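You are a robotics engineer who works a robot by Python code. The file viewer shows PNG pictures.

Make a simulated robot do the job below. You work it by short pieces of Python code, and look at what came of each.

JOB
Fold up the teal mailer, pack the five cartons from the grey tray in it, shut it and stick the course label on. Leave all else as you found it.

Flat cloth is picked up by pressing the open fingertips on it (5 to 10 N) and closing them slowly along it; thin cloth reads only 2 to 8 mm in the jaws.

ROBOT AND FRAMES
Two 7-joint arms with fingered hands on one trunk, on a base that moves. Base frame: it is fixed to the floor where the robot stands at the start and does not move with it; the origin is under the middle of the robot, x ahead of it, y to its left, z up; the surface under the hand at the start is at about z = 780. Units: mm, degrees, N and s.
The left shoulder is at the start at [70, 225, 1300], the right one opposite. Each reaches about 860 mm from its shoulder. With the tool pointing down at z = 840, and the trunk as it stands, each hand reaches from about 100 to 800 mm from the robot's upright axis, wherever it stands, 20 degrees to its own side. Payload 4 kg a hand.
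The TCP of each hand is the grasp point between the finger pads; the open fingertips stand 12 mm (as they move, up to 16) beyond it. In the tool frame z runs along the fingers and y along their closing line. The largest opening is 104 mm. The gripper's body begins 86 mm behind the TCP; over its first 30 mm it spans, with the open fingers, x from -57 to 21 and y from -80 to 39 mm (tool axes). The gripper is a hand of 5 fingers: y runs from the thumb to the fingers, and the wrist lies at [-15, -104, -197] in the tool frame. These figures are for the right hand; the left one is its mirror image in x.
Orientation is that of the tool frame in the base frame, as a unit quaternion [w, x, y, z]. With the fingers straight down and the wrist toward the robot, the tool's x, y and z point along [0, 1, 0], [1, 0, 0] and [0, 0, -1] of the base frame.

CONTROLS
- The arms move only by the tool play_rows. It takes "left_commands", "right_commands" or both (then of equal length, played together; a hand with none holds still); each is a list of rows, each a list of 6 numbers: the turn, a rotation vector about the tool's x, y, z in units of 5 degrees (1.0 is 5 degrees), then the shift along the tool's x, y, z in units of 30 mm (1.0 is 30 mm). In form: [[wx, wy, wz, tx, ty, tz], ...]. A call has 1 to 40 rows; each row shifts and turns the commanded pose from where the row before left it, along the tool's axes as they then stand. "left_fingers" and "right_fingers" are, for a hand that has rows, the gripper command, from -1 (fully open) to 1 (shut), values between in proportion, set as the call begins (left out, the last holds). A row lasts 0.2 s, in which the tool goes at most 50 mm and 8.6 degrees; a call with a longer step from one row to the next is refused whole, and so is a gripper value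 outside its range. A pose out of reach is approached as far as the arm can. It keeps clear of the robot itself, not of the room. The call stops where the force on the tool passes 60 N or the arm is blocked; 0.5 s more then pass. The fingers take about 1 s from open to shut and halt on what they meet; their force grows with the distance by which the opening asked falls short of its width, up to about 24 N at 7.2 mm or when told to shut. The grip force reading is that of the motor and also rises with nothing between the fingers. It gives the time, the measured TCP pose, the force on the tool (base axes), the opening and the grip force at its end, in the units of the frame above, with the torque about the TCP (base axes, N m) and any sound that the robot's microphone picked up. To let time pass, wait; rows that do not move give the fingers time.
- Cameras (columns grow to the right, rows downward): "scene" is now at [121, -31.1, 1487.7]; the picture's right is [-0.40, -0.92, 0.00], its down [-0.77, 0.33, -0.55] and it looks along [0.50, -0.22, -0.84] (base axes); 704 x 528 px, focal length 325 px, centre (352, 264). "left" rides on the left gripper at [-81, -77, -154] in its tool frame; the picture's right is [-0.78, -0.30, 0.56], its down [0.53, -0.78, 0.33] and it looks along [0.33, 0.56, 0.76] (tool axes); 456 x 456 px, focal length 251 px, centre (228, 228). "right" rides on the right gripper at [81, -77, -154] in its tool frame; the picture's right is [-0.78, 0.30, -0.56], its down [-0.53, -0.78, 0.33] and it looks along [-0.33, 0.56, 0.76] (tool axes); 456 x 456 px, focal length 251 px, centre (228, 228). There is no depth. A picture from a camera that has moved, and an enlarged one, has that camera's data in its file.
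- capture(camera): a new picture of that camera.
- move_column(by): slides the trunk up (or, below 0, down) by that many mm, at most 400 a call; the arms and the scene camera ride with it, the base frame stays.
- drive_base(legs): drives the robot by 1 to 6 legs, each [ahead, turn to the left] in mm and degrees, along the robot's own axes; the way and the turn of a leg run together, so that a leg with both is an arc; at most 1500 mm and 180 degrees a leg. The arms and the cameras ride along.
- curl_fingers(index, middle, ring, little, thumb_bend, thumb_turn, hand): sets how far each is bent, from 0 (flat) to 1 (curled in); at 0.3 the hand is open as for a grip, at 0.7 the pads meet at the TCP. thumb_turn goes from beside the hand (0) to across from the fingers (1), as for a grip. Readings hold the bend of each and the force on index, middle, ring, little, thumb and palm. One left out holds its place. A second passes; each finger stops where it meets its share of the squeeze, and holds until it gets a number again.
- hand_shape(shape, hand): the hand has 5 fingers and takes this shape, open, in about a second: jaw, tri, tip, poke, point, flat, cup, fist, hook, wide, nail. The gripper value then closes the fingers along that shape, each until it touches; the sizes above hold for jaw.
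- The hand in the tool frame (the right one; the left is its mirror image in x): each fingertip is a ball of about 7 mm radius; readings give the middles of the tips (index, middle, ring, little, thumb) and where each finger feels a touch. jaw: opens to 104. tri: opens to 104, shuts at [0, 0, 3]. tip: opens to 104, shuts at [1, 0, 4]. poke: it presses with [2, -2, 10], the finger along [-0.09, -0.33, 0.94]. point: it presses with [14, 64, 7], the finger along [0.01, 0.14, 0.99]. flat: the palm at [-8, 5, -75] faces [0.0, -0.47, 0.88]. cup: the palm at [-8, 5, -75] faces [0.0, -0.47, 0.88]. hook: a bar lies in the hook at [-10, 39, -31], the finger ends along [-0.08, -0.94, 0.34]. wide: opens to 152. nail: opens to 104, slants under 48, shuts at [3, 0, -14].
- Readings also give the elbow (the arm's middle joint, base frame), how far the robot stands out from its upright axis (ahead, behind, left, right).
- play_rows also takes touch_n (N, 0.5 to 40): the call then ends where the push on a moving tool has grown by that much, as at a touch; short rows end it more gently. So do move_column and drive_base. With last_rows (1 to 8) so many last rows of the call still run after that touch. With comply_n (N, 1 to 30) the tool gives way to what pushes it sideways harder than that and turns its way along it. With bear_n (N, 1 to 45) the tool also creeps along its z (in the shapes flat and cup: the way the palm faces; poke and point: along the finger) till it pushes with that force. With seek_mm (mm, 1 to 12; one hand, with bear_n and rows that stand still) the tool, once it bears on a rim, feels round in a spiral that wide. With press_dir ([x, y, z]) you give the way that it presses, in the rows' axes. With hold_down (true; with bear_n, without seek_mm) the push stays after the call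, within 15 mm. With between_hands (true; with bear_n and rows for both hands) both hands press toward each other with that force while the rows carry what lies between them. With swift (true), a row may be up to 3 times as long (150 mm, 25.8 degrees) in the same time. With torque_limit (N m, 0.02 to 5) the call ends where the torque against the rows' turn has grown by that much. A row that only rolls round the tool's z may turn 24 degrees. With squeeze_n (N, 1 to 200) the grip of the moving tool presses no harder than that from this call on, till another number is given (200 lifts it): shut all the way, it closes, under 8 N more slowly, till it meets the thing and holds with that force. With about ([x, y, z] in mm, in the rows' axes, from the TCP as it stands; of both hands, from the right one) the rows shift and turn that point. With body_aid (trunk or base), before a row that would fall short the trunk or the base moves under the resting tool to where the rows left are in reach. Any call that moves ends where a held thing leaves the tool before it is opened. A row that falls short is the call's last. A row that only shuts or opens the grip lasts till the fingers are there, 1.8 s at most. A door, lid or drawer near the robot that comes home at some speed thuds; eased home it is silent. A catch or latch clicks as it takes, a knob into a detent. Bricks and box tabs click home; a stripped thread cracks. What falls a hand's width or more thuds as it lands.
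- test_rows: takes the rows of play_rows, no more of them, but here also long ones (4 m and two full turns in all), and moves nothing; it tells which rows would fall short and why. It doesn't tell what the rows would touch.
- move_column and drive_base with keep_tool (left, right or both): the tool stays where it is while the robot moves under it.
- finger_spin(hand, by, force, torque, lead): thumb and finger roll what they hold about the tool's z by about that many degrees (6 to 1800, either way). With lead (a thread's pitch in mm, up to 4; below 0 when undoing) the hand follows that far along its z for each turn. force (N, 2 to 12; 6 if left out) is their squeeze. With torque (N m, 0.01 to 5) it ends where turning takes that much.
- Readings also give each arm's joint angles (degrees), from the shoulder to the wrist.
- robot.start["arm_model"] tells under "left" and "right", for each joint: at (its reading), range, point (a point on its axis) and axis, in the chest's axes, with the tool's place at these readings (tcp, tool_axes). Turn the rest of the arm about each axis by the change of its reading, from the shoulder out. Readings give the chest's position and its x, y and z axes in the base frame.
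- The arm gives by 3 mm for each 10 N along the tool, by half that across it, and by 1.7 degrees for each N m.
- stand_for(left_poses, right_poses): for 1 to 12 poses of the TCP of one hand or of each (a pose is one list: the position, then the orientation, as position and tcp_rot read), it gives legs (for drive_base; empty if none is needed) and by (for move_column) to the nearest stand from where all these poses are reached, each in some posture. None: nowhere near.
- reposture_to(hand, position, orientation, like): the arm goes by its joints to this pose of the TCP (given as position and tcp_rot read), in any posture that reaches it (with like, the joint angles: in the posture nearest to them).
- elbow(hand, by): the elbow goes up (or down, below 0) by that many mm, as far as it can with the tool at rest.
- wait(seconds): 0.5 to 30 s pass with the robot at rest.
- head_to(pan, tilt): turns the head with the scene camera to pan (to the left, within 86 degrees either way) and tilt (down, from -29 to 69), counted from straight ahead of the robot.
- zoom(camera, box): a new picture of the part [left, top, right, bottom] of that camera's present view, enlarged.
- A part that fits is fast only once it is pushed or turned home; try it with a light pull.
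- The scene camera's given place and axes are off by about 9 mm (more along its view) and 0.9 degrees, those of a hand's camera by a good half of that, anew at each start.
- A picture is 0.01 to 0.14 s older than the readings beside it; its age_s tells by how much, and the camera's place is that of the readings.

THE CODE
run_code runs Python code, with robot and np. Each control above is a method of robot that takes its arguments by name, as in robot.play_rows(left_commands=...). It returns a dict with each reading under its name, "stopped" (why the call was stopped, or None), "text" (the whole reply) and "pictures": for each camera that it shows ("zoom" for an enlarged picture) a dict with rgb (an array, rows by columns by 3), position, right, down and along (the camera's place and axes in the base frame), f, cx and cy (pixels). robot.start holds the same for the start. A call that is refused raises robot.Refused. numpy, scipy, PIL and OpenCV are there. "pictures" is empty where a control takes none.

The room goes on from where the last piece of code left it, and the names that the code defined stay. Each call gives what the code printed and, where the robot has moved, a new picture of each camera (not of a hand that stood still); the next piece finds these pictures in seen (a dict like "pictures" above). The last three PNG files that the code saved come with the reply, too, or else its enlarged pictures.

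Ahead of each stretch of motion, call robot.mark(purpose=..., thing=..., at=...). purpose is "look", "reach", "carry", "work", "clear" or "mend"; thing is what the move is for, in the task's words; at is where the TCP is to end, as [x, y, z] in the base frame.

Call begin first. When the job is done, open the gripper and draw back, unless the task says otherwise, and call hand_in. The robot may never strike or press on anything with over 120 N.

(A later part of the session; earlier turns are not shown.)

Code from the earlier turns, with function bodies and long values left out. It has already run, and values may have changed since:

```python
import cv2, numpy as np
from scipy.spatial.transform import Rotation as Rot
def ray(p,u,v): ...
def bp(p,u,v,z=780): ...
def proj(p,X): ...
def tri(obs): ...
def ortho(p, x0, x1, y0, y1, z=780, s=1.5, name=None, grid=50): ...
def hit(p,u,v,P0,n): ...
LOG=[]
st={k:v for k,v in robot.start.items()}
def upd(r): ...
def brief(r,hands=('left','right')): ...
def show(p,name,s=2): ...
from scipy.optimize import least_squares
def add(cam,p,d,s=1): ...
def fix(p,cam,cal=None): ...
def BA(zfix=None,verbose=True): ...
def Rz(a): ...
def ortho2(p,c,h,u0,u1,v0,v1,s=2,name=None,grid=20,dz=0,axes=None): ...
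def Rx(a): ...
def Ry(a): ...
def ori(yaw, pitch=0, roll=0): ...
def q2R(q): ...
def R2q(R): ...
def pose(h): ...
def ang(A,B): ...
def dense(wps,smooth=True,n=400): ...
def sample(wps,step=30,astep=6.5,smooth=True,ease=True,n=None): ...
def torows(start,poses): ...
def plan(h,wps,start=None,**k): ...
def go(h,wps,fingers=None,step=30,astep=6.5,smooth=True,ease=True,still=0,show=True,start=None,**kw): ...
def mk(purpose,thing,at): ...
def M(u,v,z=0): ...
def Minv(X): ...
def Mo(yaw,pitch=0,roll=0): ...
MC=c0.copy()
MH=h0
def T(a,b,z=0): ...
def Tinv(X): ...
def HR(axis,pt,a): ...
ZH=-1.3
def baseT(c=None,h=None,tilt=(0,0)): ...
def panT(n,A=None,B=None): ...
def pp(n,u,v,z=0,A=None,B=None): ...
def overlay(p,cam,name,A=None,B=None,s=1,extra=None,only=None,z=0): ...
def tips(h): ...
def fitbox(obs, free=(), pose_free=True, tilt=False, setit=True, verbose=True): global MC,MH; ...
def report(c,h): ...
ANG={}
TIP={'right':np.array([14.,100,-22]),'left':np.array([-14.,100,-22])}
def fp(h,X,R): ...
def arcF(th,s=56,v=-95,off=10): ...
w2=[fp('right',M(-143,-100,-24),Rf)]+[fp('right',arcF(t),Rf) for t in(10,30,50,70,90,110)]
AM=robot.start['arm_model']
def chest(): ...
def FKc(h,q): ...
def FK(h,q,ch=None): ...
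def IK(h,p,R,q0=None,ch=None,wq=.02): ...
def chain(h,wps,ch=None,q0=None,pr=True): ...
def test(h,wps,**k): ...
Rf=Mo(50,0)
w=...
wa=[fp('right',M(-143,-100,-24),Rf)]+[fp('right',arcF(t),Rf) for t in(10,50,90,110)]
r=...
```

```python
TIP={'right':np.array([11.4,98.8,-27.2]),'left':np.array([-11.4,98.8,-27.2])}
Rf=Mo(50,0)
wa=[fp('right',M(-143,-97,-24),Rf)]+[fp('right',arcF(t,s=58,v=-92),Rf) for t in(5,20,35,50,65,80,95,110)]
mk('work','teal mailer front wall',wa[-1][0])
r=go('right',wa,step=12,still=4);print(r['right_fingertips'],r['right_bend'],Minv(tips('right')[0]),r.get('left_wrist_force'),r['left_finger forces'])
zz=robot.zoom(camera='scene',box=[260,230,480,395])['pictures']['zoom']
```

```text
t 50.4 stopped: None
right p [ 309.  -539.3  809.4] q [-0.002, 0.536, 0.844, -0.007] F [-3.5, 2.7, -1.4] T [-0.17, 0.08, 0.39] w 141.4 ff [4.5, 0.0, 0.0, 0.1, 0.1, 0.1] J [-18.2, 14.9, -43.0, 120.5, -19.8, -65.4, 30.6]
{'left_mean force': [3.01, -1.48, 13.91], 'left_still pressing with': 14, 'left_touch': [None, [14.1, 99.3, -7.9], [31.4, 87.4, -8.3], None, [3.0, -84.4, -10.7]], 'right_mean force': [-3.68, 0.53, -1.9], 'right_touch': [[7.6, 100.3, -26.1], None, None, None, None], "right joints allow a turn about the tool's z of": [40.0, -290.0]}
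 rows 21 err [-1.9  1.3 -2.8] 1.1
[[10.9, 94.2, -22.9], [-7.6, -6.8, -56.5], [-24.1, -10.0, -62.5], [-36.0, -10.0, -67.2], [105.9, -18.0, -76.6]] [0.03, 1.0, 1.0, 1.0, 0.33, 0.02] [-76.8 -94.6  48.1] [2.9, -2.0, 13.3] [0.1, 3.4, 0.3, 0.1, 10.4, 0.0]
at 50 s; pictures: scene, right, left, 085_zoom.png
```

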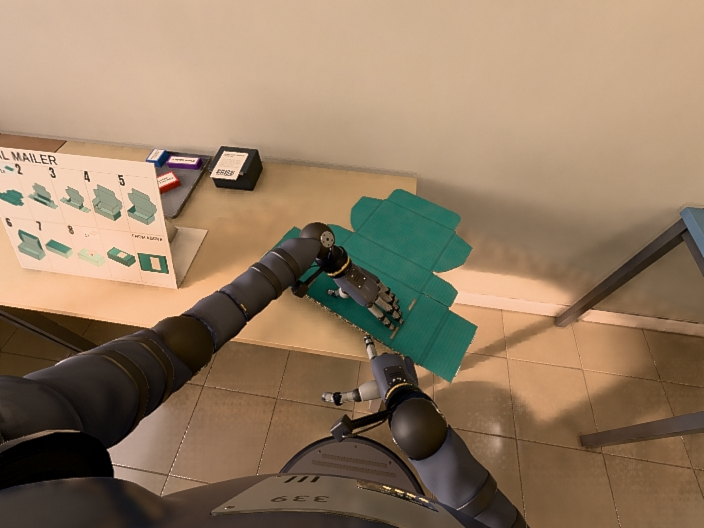

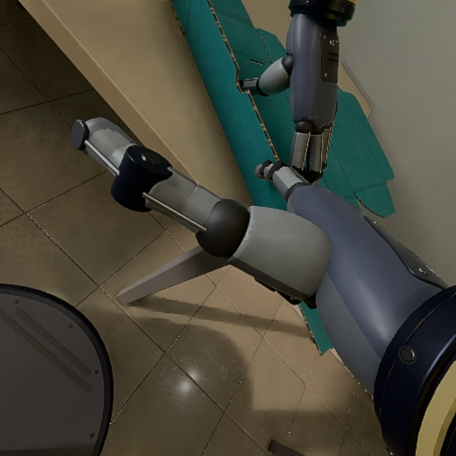

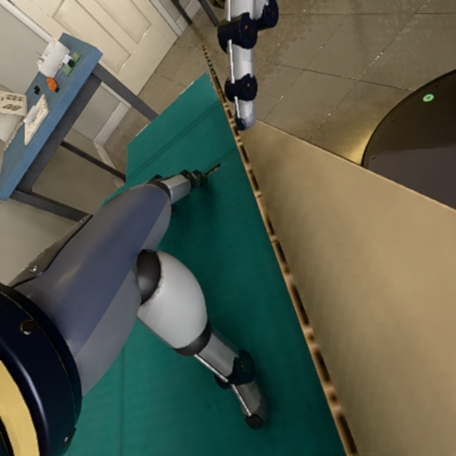

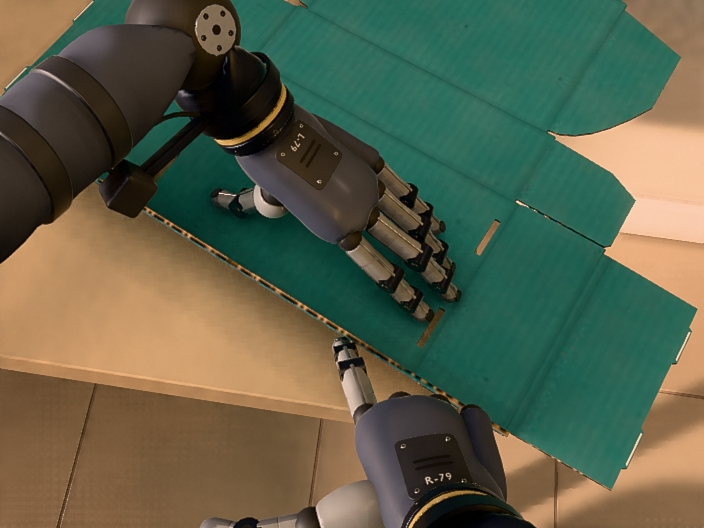

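```python
c_prev,h_prev=MC.copy(),MH
zz3=robot.zoom(camera='scene',box=[320,180,490,308])['pictures']['zoom']
ANG['F']=75
fitbox([(zz,'scene',dict(RFslot_far=(442,310),RBslot_far=(498,220),RBslot_near=(479,254),Rinner_far=(698,308),Rinner_near=(612,489),Rflap1=(680,58),RBear1=(635,201),FwallR=(418,385),RFear1=(500,430)),1)],free=['F'])
print('moved',MC-c_prev,MH-h_prev);report(MC,MH)
overlay(zz,'scene','a.png');overlay(seen['right'],'right','b.png',s=2);overlay(seen['left'],'left','c.png',s=2)
print([Minv(t) for t in tips('left')],Minv(tips('right')[0]))
```

```text
c [ 517.7 -442.3] h -17.33 z/tilt [782.8   0.    0. ] {'F': np.float64(61.6)}
{'FwallR': (-19.0, -2.3), 'RFear1': (2.8, 11.9)}
moved [17.7 -5.3  0. ] 8.214352420437905
FwR [-33.5  69.3]; Fw60 [ -6.8 126.4]; baseFR [30.  37.5]; baseBR [176.8 -31. ]; lid170 [261.7 -59.6]; lid220 [307.  -80.8]; lid300 [ 379.5 -114.6]; tip [  41.2 -130. ]; Ltip [203.4 394.7]; tuckL [540.2  47.6]; 
[array([ -40.7, -109.8,    6.4]), array([ -15.8, -117.6,    5.7]), array([   1.4, -105.6,    6.4]), array([ 17.1, -87. ,  21.7]), array([-44.4,  62.6,   6.1])] [-108.   -82.8   48.1]
at 51 s; pictures: a.png, b.png, c.png
```

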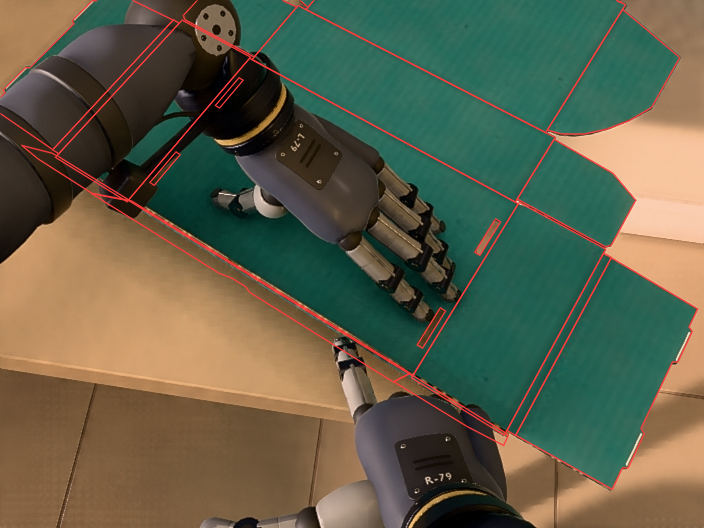

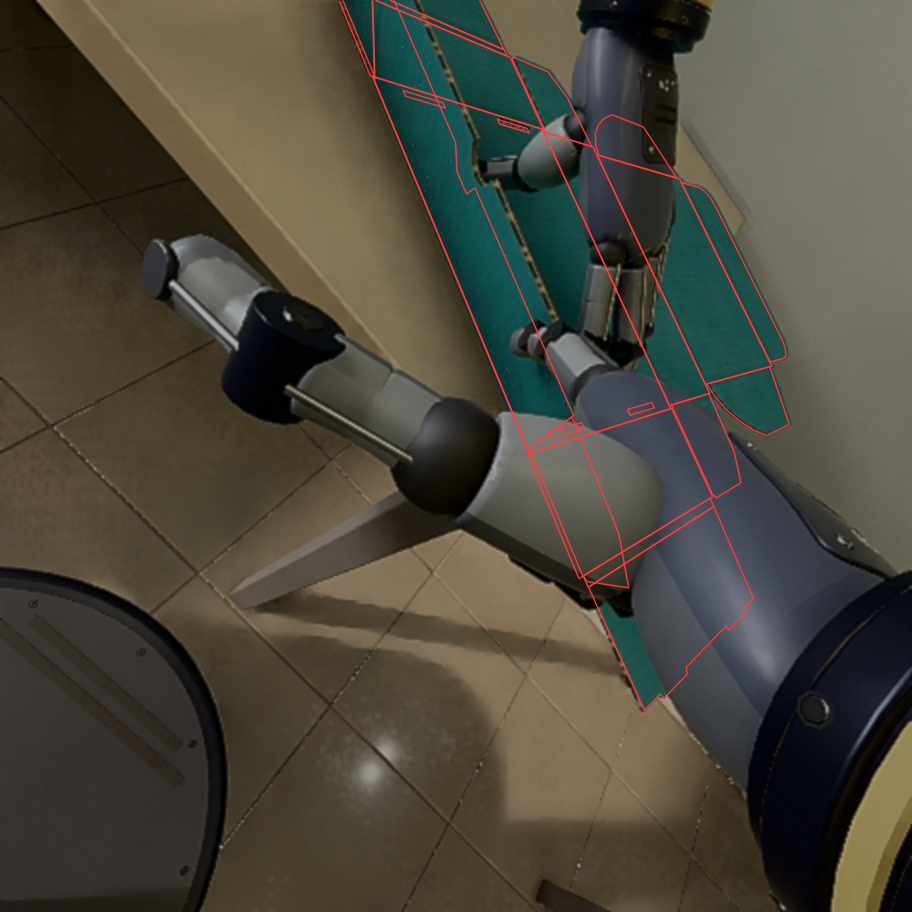

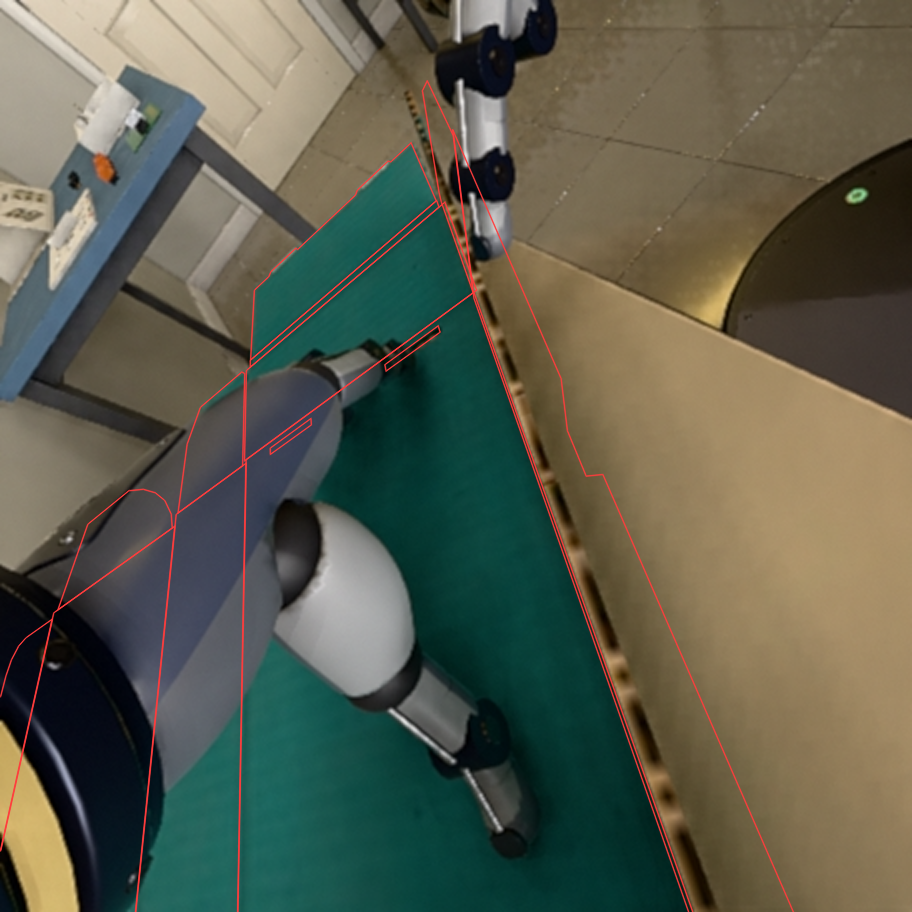

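```python
ANG['F']=72
Rf=Mo(42,0)
w=[fp('right',arcF(45,s=56,v=-80),Rf),fp('right',arcF(32,s=62,v=-55),Mo(38,-4)),fp('right',arcF(32,s=62,v=-25),Mo(35,-8))]
mk('mend','teal mailer front wall',w[-1][0])
r=go('right',w,step=15,still=2);print(r['right_fingertips'][0],Minv(tips('right')[0]))
overlay(seen['right'],'right','b.png',s=2,only=['base','F','eFL','eFR'],A=dict(F=45));overlay(seen['left'],'left','c.png',s=2,only=['base','F','eFL','eFR'],A=dict(F=45))
```

```text
t 53.5 stopped: None
right p [ 285.5 -468.5  795. ] q [-0.039, 0.592, 0.803, -0.053] F [-0.7, 0.9, -0.4] T [0.01, 0.0, 0.02] w 141.8 ff [1.1, 0.0, 0.0, 0.1, 0.0, 0.0] J [-13.2, 1.8, -50.3, 108.8, -27.8, -76.1, 40.3]
{'left_mean force': [2.49, -1.58, 14.74], 'left_still pressing with': 14, 'left_touch': [None, [13.7, 99.0, -7.8], [30.8, 87.2, -7.7], None, [2.6, -84.4, -10.7]], 'right_mean force': [-0.62, 0.06, -0.19], 'right_touch': [[7.4, 91.6, -40.7], None, None, None, None], "right joints allow a turn about the tool's z of": [20.0, -200.0]}
 rows 11 err [ 1.7 -2.2  2.3] 0.7
[12.5, 97.3, -25.7] [-138.7  -27.3   24.9]
at 53 s; pictures: scene, right, b.png, c.png
```

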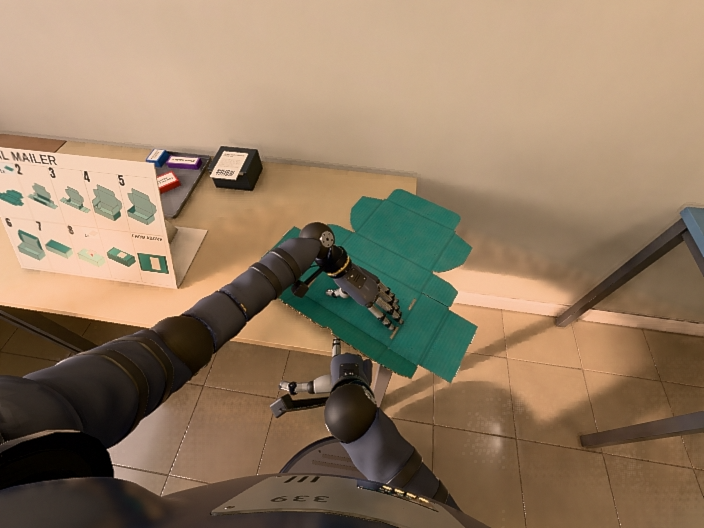

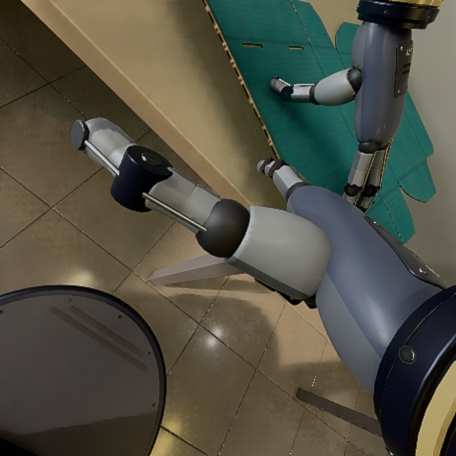

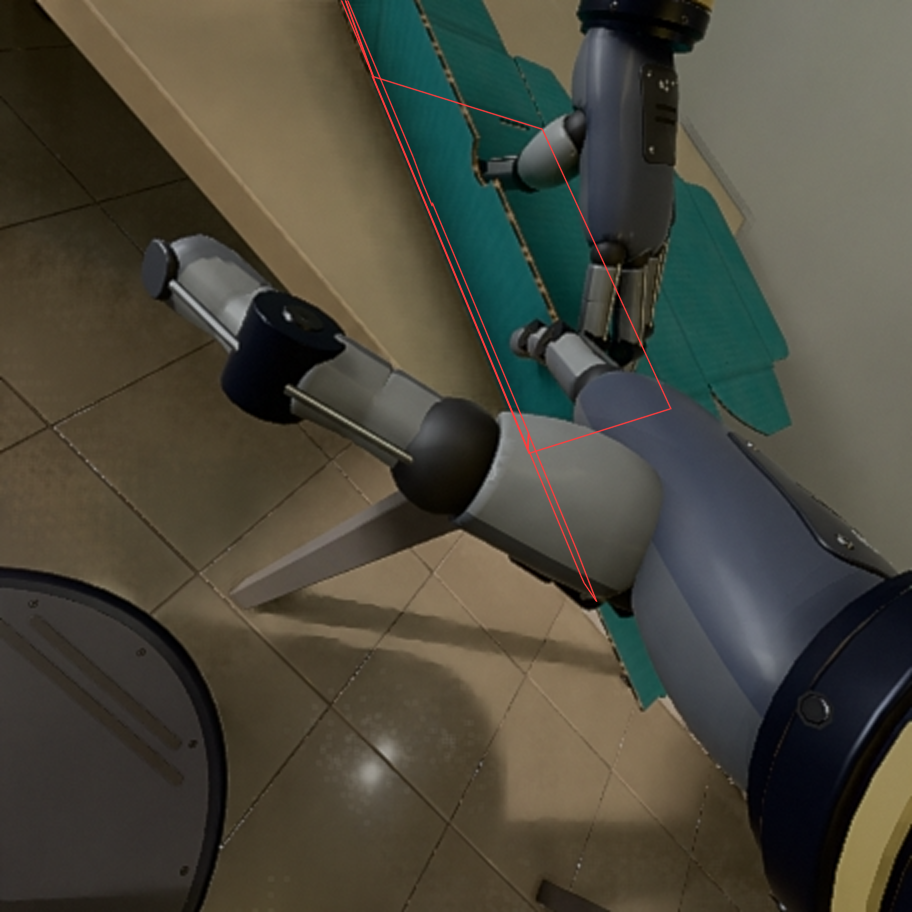

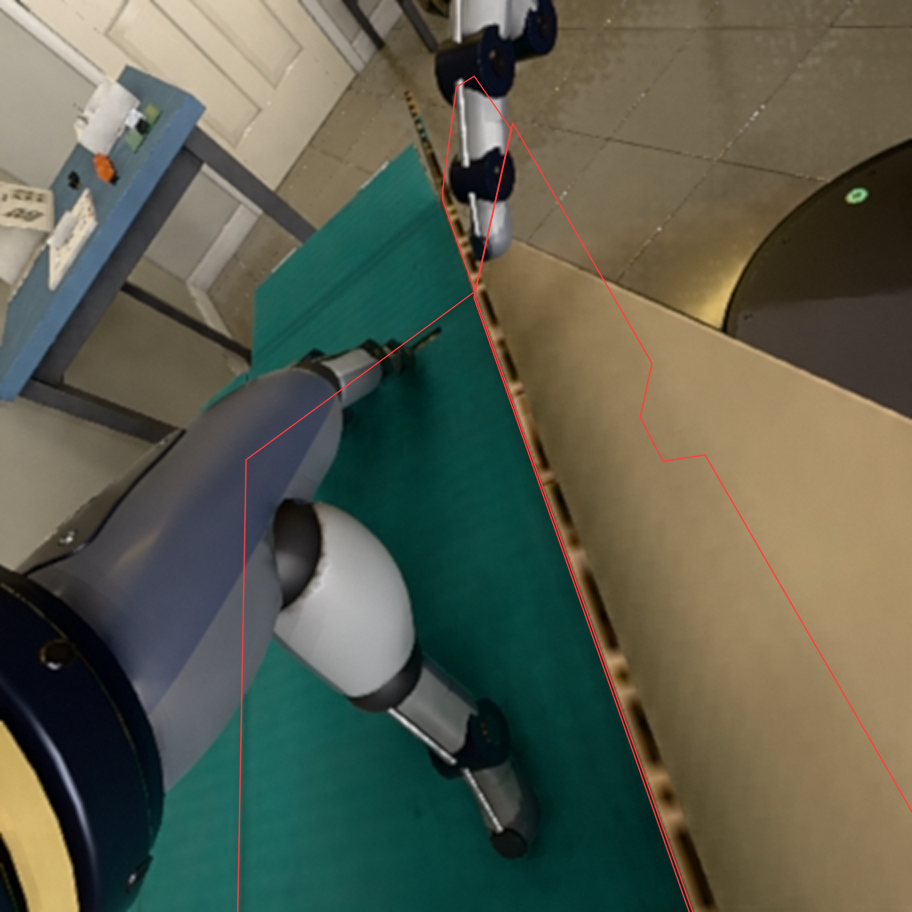

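```python
def go2(wl,wr,lf=None,rf=None,step=30,astep=6.5,still=0,show=True,**kw):
    sl_,sr_=pose('left'),pose('right')
    n=max(len(sample([sl_]+wl,step=step,astep=astep)),len(sample([sr_]+wr,step=step,astep=astep)))
    a=dict(left_commands=torows(sl_,sample([sl_]+wl,step=step,astep=astep,n=n))+[[0.]*6]*still,right_commands=torows(sr_,sample([sr_]+wr,step=step,astep=astep,n=n))+[[0.]*6]*still)
    if lf is not None:a['left_fingers']=lf
    if rf is not None:a['right_fingers']=rf
    r=upd(robot.play_rows(**a,**kw));LOG.append(r)
    if show:
        brief(r)
        for h,w in(('left',wl),('right',wr)): print(' ',h,'err',np.array(r[h+'_position'])-w[-1][0],round(ang(q2R(r[h+'_tcp_rot']),w[-1][1]),1))
    return r
p,R=pose('left');print(Minv(p))
Rh=Mo(-88,0)
wl=[(p+[0,0,16],R),(M(42,45,10),Rh),(M(42,45,3),Rh)]
wr=[fp('right',arcF(22,s=64,v=-25),Mo(35,-8))]
chain('left',wl)
mk('mend','teal mailer',M(42,45,-8))
r=go2(wl,wr,step=20)
print([Minv(t) for t in tips('left')])
zz=robot.zoom(camera='scene',box=[260,230,480,395])['pictures']['zoom']
overlay(zz,'scene','a.png',A=dict(F=26))
```

```text
[-38.7 -21.2  -9.6]
q [ 32.  11. -42.  65.  66. -79. -85.] e 0.0 elb [ 222. -240. 1031.] wr [ 509. -349.  985.]
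q [  58.   -5.  -38.    8.   70.  -76. -116.] e 3.1 elb [ 336. -315. 1140.] wr [ 608. -316.  992.]
q [  58.   -5.  -38.    7.   70.  -75. -116.] e 5.3 elb [ 334. -316. 1138.] wr [ 605. -316.  986.]
t 54.7 stopped: stopped in row 4 (left hand): the held thing left the tool; the commanded pose is now the measured one
left p [ 479.9 -443.3  782.7] q [0.012, 0.994, -0.109, -0.004] F [0.4, 0.5, 0.5] T [0.03, -0.03, 0.0] w 156.4 ff [0.0, 0.0, 0.0, 0.1, 0.1, 0.0] J [33.2, 10.4, -41.3, 60.8, 67.4, -79.5, -88.2]
right p [ 285.1 -464.8  792.5] q [-0.039, 0.592, 0.803, -0.053] F [-0.5, -0.2, -0.9] T [0.02, 0.02, 0.0] w 142.2 ff [0.0, 0.0, 0.1, 0.0, 0.0, 0.0] J [-13.3, 1.7, -50.4, 108.3, -28.0, -75.7, 40.6]
{"left joints allow a turn about the tool's z of": [70.0, -110.0], "right joints allow a turn about the tool's z of": [20.0, -260.0], 'stopped in row 4 (left hand)': 'the held thing left the tool; the commanded pose is now the measured one'}
  left err [-91.3 -31.5  -3.1] 3.2
  right err [ 6.3 -0.   9.5] 0.7
[array([ -38.8, -100.6,   16.8]), array([ -16.6, -107.6,   13.5]), array([  2.5, -97. ,  17. ]), array([ 19.6, -78.5,  31.2]), array([-43.3,  71. ,  13.4])]
at 55 s; pictures: scene, left, a.png
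```

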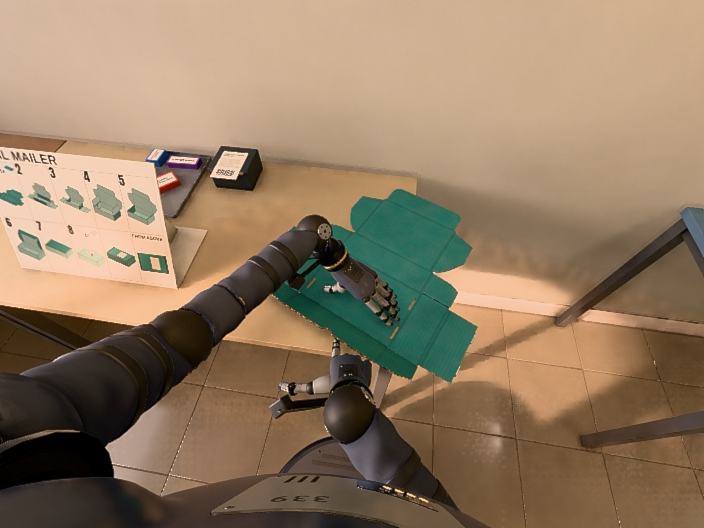

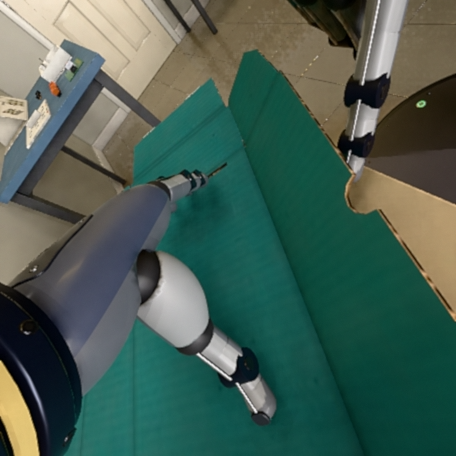

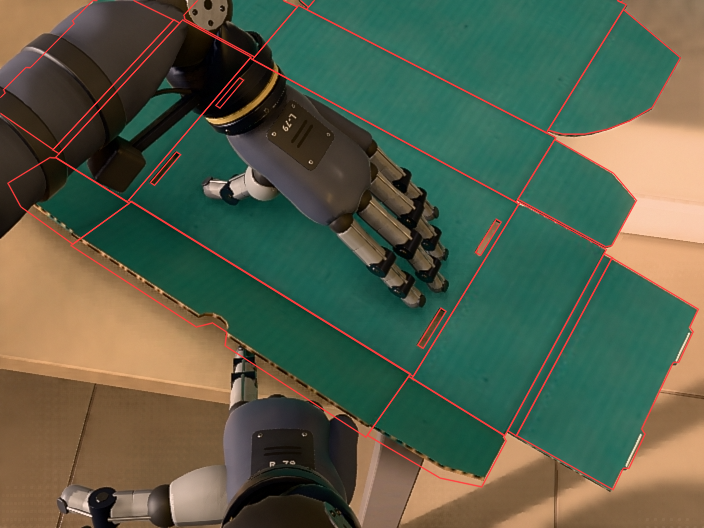

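```python
fitbox([(zz,'scene',dict(RFear1=(478,478),FwallR=(376,425),notchR=(228,322)),1)],free=['F'],pose_free=False)
p,R=pose('left')
Rh=Mo(-73,0.3)
wl=[(M(0,10,8),Mo(-80,1)),(M(28,42,3),Rh)]
chain('left',wl+[(M(28,42,-10),Rh)])
mk('mend','teal mailer',M(28,42,-8))
r=go('left',wl,step=20)
r=upd(robot.play_rows(left_commands=[[0,0,0,0,0,.2]]+[[0.]*6]*6,bear_n=28,hold_down=True));brief(r,('left',));print([Minv(t) for t in tips('left')])
```

```text
c [ 517.7 -442.3] h -17.38 z/tilt [782.8   0.    0. ] {'F': np.float64(35.6)}
{'RFear1': (6.8, -0.4), 'FwallR': (-3.2, -0.5), 'notchR': (1.2, 8.1)}
q [ 38.   8. -40.  52.  67. -77. -88.] e 0.0 elb [ 256. -250. 1052.] wr [ 549. -328.  986.]
q [ 43.   6. -38.  41.  68. -73. -90.] e 0.0 elb [ 278. -259. 1070.] wr [ 572. -305.  982.]
q [ 44.   4. -38.  36.  68. -72. -93.] e 0.0 elb [ 282. -266. 1073.] wr [ 572. -305.  969.]
t 56.4 stopped: None
left p [ 557.7 -410.8  785.9] q [0.003, 1.0, -0.004, 0.001] F [0.0, -0.4, -1.0] T [-0.01, 0.01, -0.01] w 156.4 ff [0.1, 0.0, 0.1, 0.0, 0.0, 0.0] J [43.1, 5.6, -37.1, 40.3, 67.5, -73.5, -90.4]
{"left joints allow a turn about the tool's z of": [10.0, -110.0]}
 rows 6 err [ 0.8 -0.3  0.1] 0.2
t 57.9 stopped: None
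left p [ 561.3 -413.3  773.9] q [0.012, 1.0, -0.007, 0.008] F [-5.3, 5.1, 29.9] T [-0.36, -0.18, -0.19] w 157.7 ff [0.1, 15.4, 0.0, 0.0, 14.0, 0.0] J [44.8, 3.2, -36.1, 32.2, 68.5, -71.1, -96.5]
{'left_mean force': [-2.85, 2.95, 20.21], 'left_still pressing with': 28, 'left_touch': [None, [10.9, 98.0, -6.9], None, None, [-0.8, -85.6, -11.4]], 'right_mean force': [0.19, 0.03, -0.38], "left joints allow a turn about the tool's z of": [0.0, -100.0]}
[array([ 47.7, -46.6,   7.7]), array([ 70.5, -49.8,   4.8]), array([ 87.3, -34.7,   8.8]), array([100. , -13.2,  23.4]), array([  7.4, 122.1,   6.1])]
at 58 s; pictures: scene, left
```

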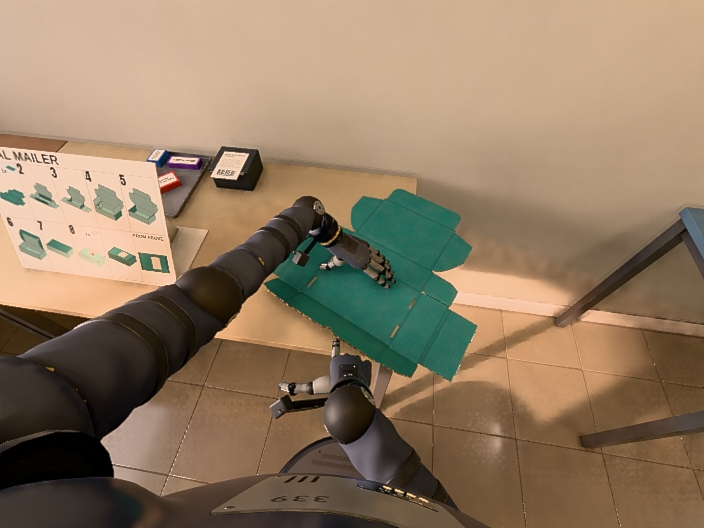

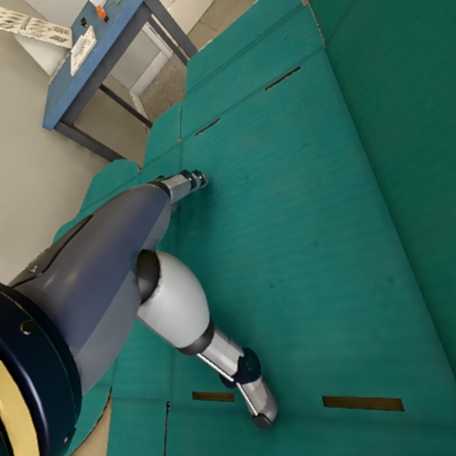

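```python
ANG['F']=35
wa=[fp('right',arcF(t,s=58,v=-35),Mo(35,-8-(t-30)*.1)) for t in(35,50,65,80,95,110)]
mk('work','teal mailer front wall',wa[-1][0])
r=go('right',wa,step=14,still=5);print(r['right_fingertips'][0],Minv(tips('right')[0]),r['left_finger forces'])
zz=robot.zoom(camera='scene',box=[260,230,480,395])['pictures']['zoom']
pr=robot.capture(camera='right')['pictures']['right']
overlay(zz,'scene','a.png',A=dict(F=105));overlay(pr,'right','b.png',s=2,only=['base','F','eFL','eFR'],A=dict(F=105))
```

```text
t 61.2 stopped: None
right p [ 344.8 -494.8  843.8] q [-0.083, 0.583, 0.801, -0.112] F [-3.7, -0.5, 1.2] T [0.01, -0.02, 0.16] w 139.6 ff [3.9, 0.1, 0.0, 0.0, 0.0, 0.1] J [3.8, 6.4, -47.8, 112.3, -5.7, -93.7, 38.0]
{'left_mean force': [-3.35, 1.64, 27.21], 'left_still pressing with': 28, 'left_touch': [None, [14.4, 98.7, -6.9], None, None, [-1.3, -85.3, -11.8]], 'right_mean force': [-3.89, 0.8, 0.18], 'right_touch': [[11.7, 104.2, -24.1], None, None, None, None], "right joints allow a turn about the tool's z of": [40.0, -230.0]}
 rows 14 err [-0.4  1.7  3.3] 0.3
[16.5, 96.4, -24.4] [-77.7 -30.8  57.9] [0.0, 13.8, 0.0, 0.1, 13.2, 0.1]
at 61 s; pictures: scene, right, a.png, b.png
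```

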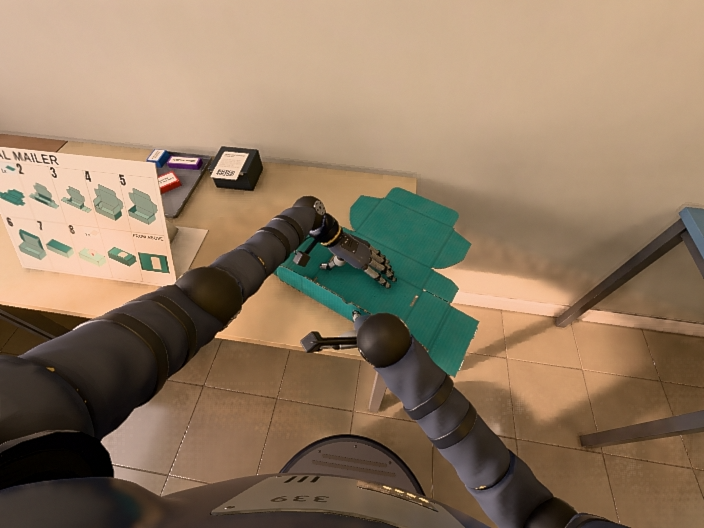

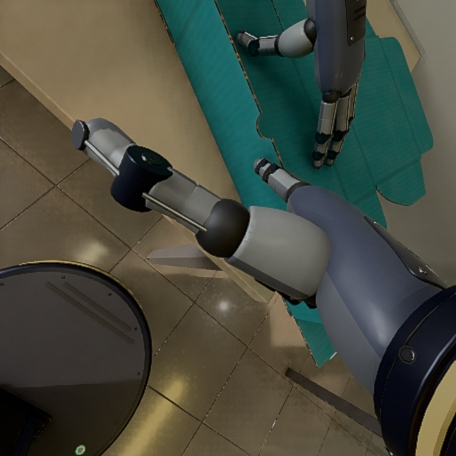

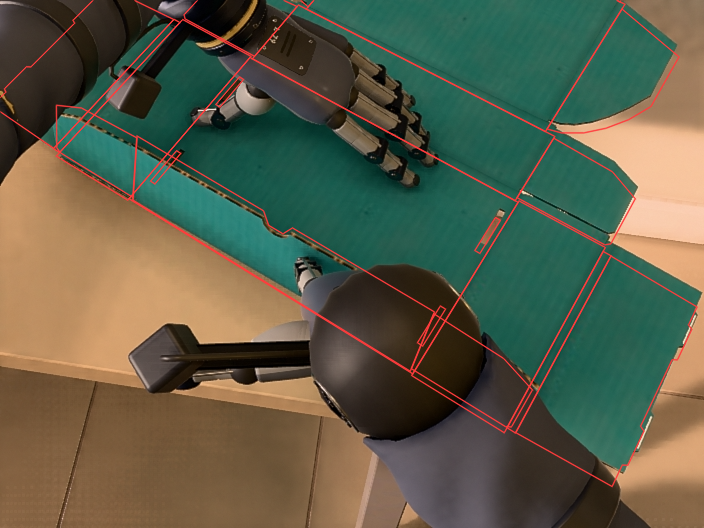

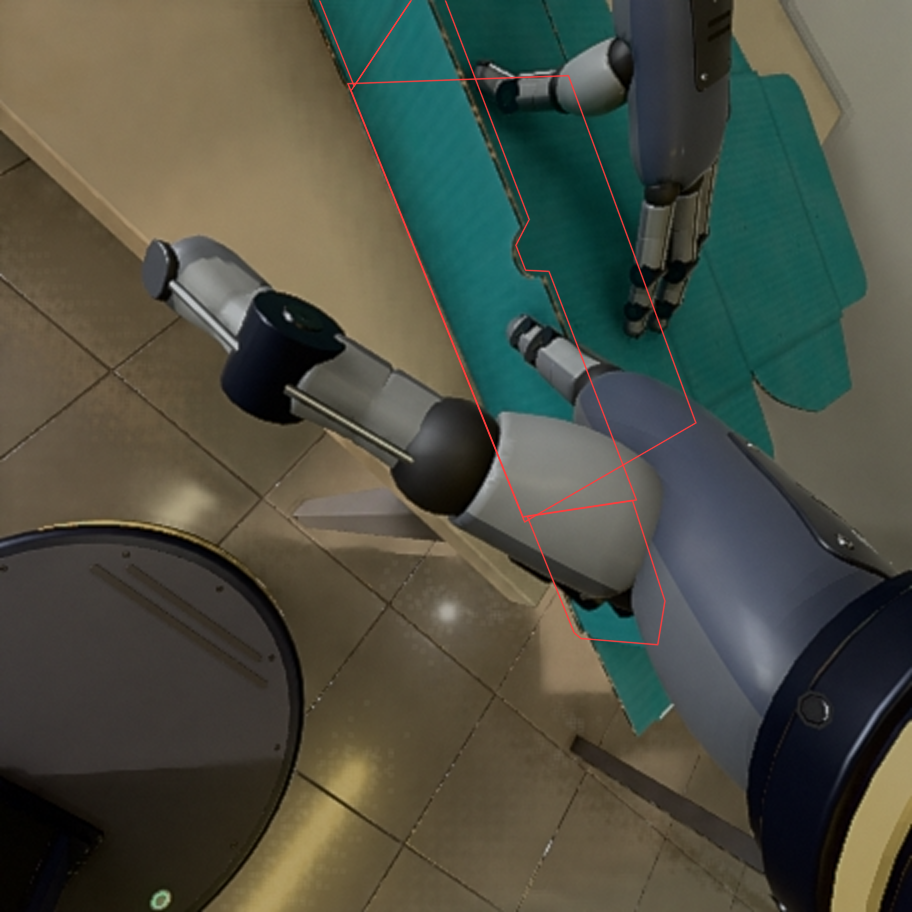

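```python
def fitshow(obs,**k):
    c_prev,h_prev=MC.copy(),MH
    x=fitbox(obs,**k);print('moved',MC-c_prev,round(MH-h_prev,2))
ANG['F']=97
fitshow([(zz,'scene',dict(RBslot_far=(502,211),Rinner_far=(701,293),Rinner_near=(623,472),Rflap1=(677,45),RBear1=(638,187),notchR=(290,234),notchL=(264,214),LFear1=(60,131)),1),
 (pr,'right',dict(notchR=(545,278),notchL=(521,222),Rinner_near=(639,735),Rflap1=(851,390),Rflap2=(817,411)),2)],free=['F'])
wa=[fp('right',arcF(t,s=58,v=-35),Mo(35,-16-(t-105)*.3)) for t in(112,125,138)]
mk('work','teal mailer front wall',wa[-1][0])
r=go('right',wa,step=12,still=4);print(r['right_fingertips'][0],Minv(tips('right')[0]),r['left_finger forces'])
zz=robot.zoom(camera='scene',box=[260,230,480,395])['pictures']['zoom']
pr=robot.capture(camera='right')['pictures']['right']
overlay(zz,'scene','a.png',A=dict(F=133));overlay(pr,'right','b.png',s=2,only=['base','F','eFL','eFR'],A=dict(F=133))
```

```text
c [ 523.  -444.7] h -15.94 z/tilt [782.8  -0.   -0. ] {'F': np.float64(95.5)}
{'notchL': (1.6, 1.2), 'LFear1': (-6.2, -14.3)}
moved [ 5.4 -2.4  0. ] 1.39
t 63.5 stopped: None
right p [ 379.9 -511.2  847.1] q [-0.128, 0.566, 0.795, -0.177] F [-2.1, -0.9, 3.3] T [0.1, -0.2, 0.06] w 138.9 ff [3.2, 0.0, 0.0, 0.0, 0.0, 0.2] J [15.8, 9.3, -47.0, 105.0, 11.4, -99.3, 38.8]
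{'left_mean force': [-2.92, 1.1, 26.9], 'left_still pressing with': 28, 'left_touch': [None, [15.2, 98.1, -7.7], None, None, [-1.1, -84.9, -12.4]], 'right_mean force': [-2.87, 1.85, 2.62], 'right_touch': [[8.9, 97.1, -14.9], None, None, None, None], "right joints allow a turn about the tool's z of": [30.0, -210.0]}
 rows 9 err [ 1.4 -1.6  0.7] 0.7
[12.9, 89.4, -17.5] [-54.4 -42.   42.1] [0.0, 13.8, 0.0, 0.0, 13.0, 0.1]
at 64 s; pictures: scene, right, a.png, b.png
```

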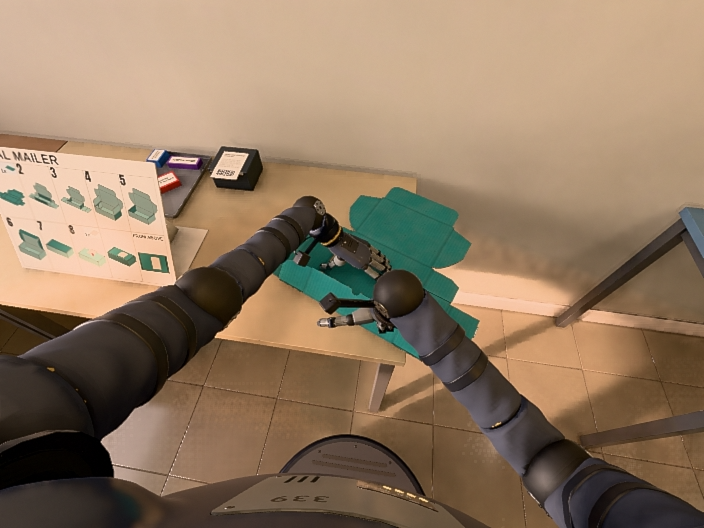

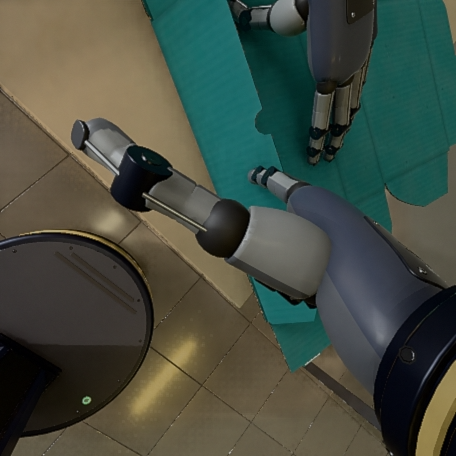

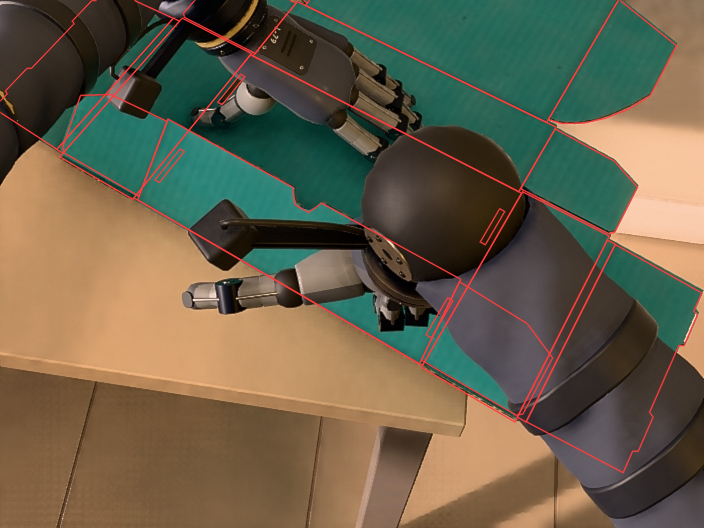

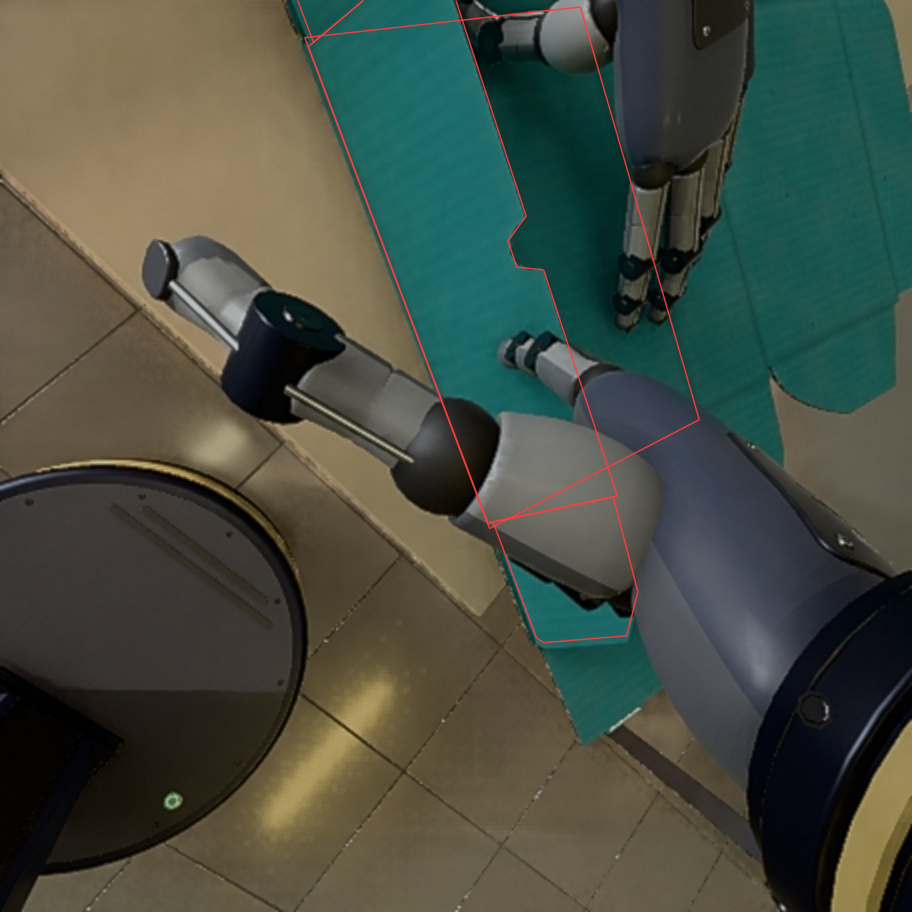

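```python
w=[fp('right',arcF(t,s=58,v=-38-(125-t)*.3),Mo(35,-24)) for t in(120,100,80)]+[fp('right',M(-118,-110,40),Mo(48,-25)),fp('right',M(-112,-178,28),Mo(60,-25))]
chain('right',w[-2:]);test('right',w)
mk('reach','teal mailer right front ear',w[-1][0])
r=go('right',w,step=20,still=1);print(r['right_fingertips'][0],Minv(tips('right')[0]),r['left_finger forces'])
zz=robot.zoom(camera='scene',box=[260,230,480,395])['pictures']['zoom']
pr=robot.capture(camera='right')['pictures']['right']
overlay(zz,'scene','a.png',A=dict(F=90));overlay(pr,'right','b.png',s=2,only=['base','F','eFL','eFR'],A=dict(F=90))
```

```text
q [  5.  24. -51. 122.  14. -96.  33.] e 0.0 elb [ 169. -875.  997.] wr [ 298. -600. 1063.]
q [  2.  40. -46. 126.  24. -84.  20.] e 0.0 elb [ 162. -958. 1041.] wr [ 304. -682. 1051.]
every row is in reach
t 67.4 stopped: None
right p [ 301.1 -662.1  826.4] q [-0.088, 0.382, 0.897, -0.205] F [-0.5, -0.2, -0.1] T [-0.01, 0.01, 0.0] w 141.5 ff [0.1, 0.1, 0.0, 0.0, 0.0, 0.0] J [8.1, 43.6, -53.7, 125.7, 26.5, -82.2, 26.1]
{'left_still pressing with': 28, 'left_touch': [None, [15.2, 97.4, -7.8], None, None, [-1.2, -85.0, -11.8]], "right joints allow a turn about the tool's z of": [90.0, -220.0]}
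 rows 14 err [-0.7  1.4 -1.5] 0.8
[12.2, 96.2, -25.5] [-115.1 -179.4   24.7] [0.0, 13.9, 0.1, 0.1, 14.0, 0.0]
at 67 s; pictures: scene, right, a.png, b.png
```

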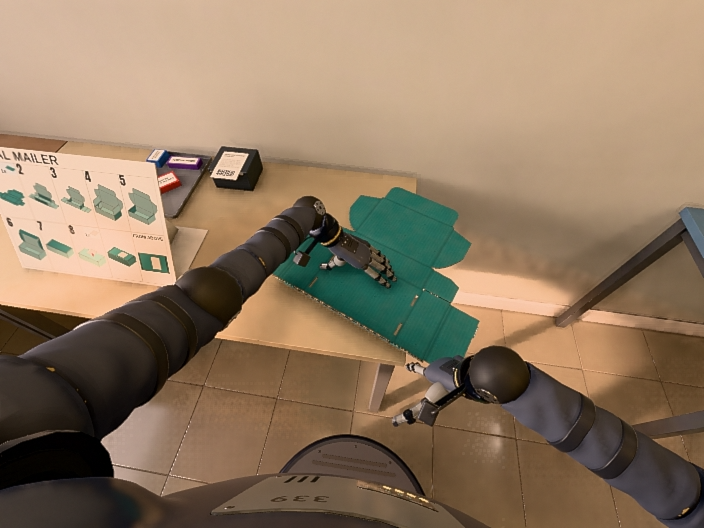

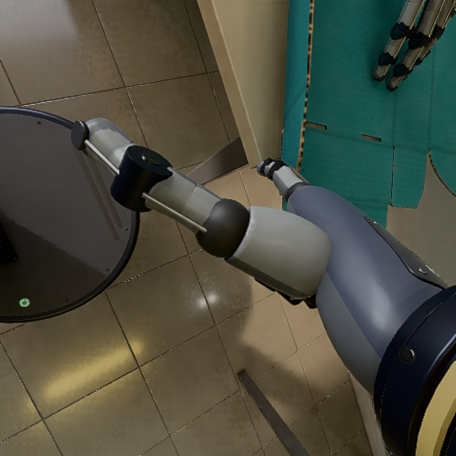

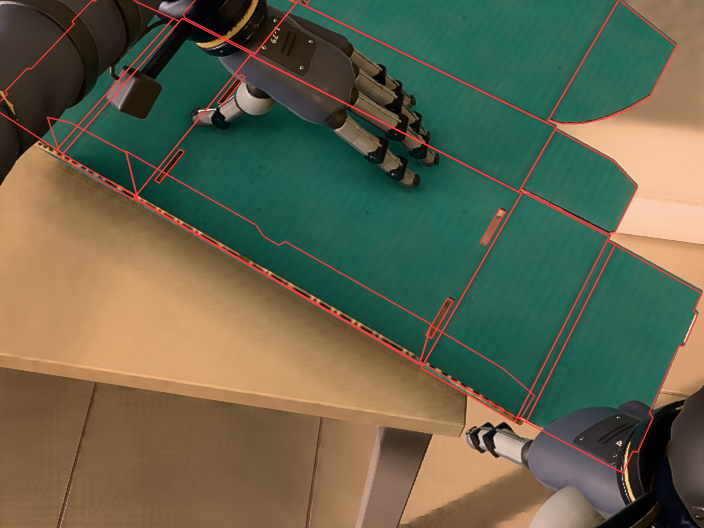

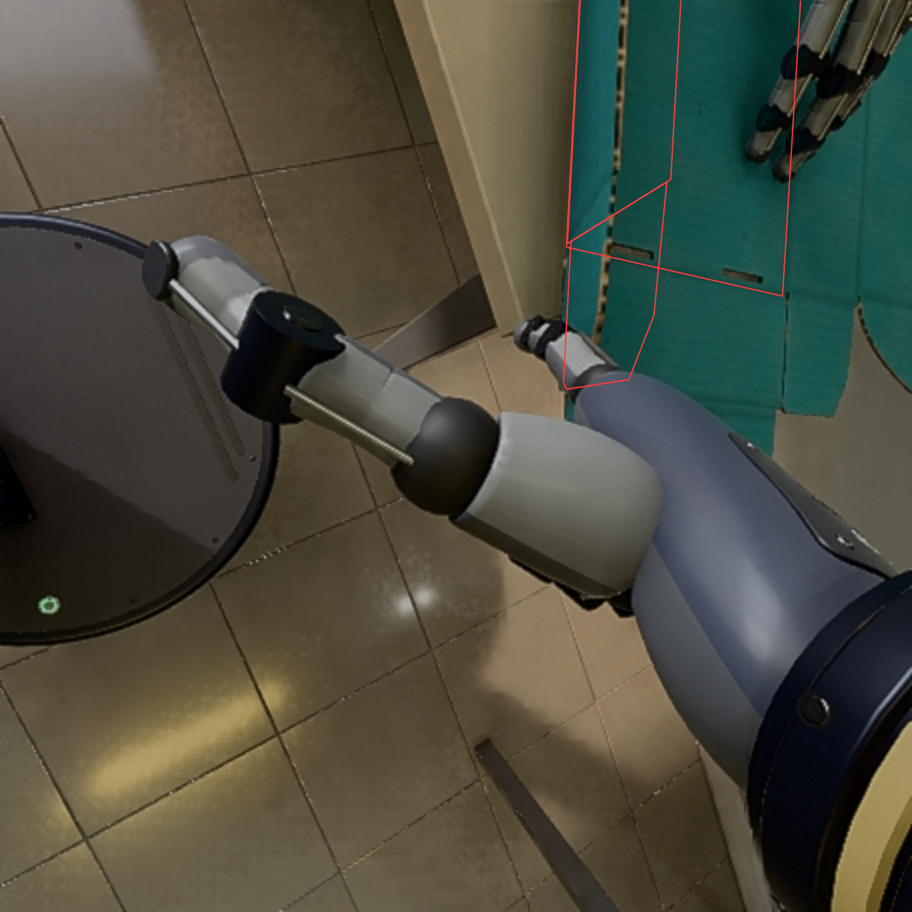

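```python
zr=robot.zoom(camera='right',box=[230,0,430,200])['pictures']['zoom']
overlay(zr,'right','b.png',s=2,only=['base','F','eFL','eFR','slFR','slBR'],A=dict(F=69))
```

```text
at 67 s; pictures: b.png
```

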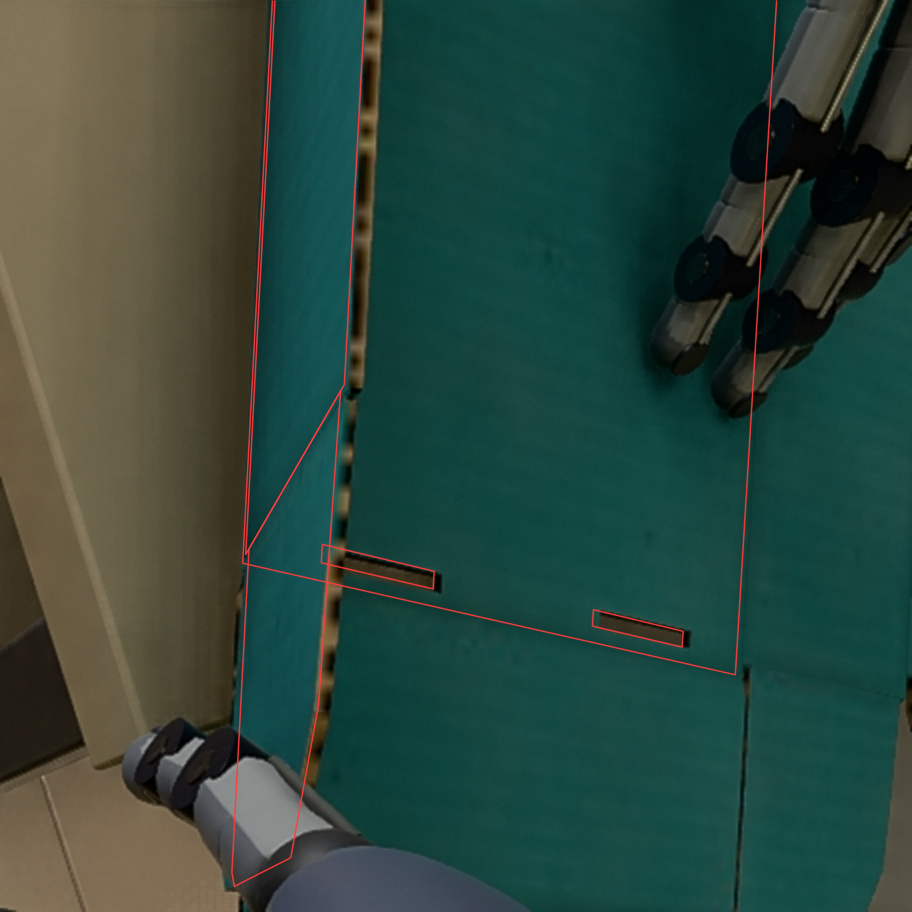

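```python
ANG['F']=70
def Rarc(t): return Mo(48,np.interp(t,[70,172],[-20,-33]))
wa=[fp('right',M(-124,-135,38),Mo(52,-23))]+[fp('right',arcF(t,s=57,v=-92),Rarc(t)) for t in(66,85,105,125,145,160,172)]
chain('right',wa[-2:]);test('right',wa)
mk('work','teal mailer front wall',wa[-1][0])
r=go('right',wa,step=17,still=3);print(r['right_fingertips'][0],Minv(tips('right')[0]),r['left_finger forces'])
zz=robot.zoom(camera='scene',box=[260,230,480,395])['pictures']['zoom']
pl=robot.capture(camera='left')['pictures']['left']
overlay(zz,'scene','a.png',A=dict(F=168));overlay(pl,'left','b.png',s=2,only=['base','F','eFL','eFR','slFR','slBR','slFL','slBL'],A=dict(F=168))
```

```text
q [ 23.  24. -52. 105.  31. -95.  30.] e 0.0 elb [ 259. -861. 1024.] wr [ 410. -592. 1062.]
q [ 24.  24. -52. 102.  32. -95.  29.] e 0.0 elb [ 263. -856. 1024.] wr [ 420. -590. 1053.]
every row is in reach
t 71.2 stopped: None
right p [ 389.  -584.6  843.4] q [-0.123, 0.455, 0.857, -0.21] F [-20.5, -5.4, 31.1] T [1.72, -1.77, 0.82] w 141.4 ff [35.9, 0.1, 0.1, 0.1, 0.0, 0.1] J [20.6, 24.0, -48.8, 107.2, 29.2, -93.6, 26.8]
{'left_mean force': [0.83, 2.4, 25.85], 'left_still pressing with': 28, 'left_touch': [None, [18.7, 98.2, -7.4], None, None, [0.7, -85.1, -12.3]], 'right_mean force': [-19.06, -6.6, 31.89], 'right_touch': [[8.0, 101.3, -20.0], None, None, None, None], "right joints allow a turn about the tool's z of": [40.0, -140.0]}
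 rows 17 err [-6.6  2.8 13.1] 5.3
[11.0, 92.6, -20.1] [-40.3 -94.4  34.9] [0.2, 13.2, 0.0, 0.1, 13.0, 0.0]
at 71 s; pictures: scene, right, a.png, b.png
```

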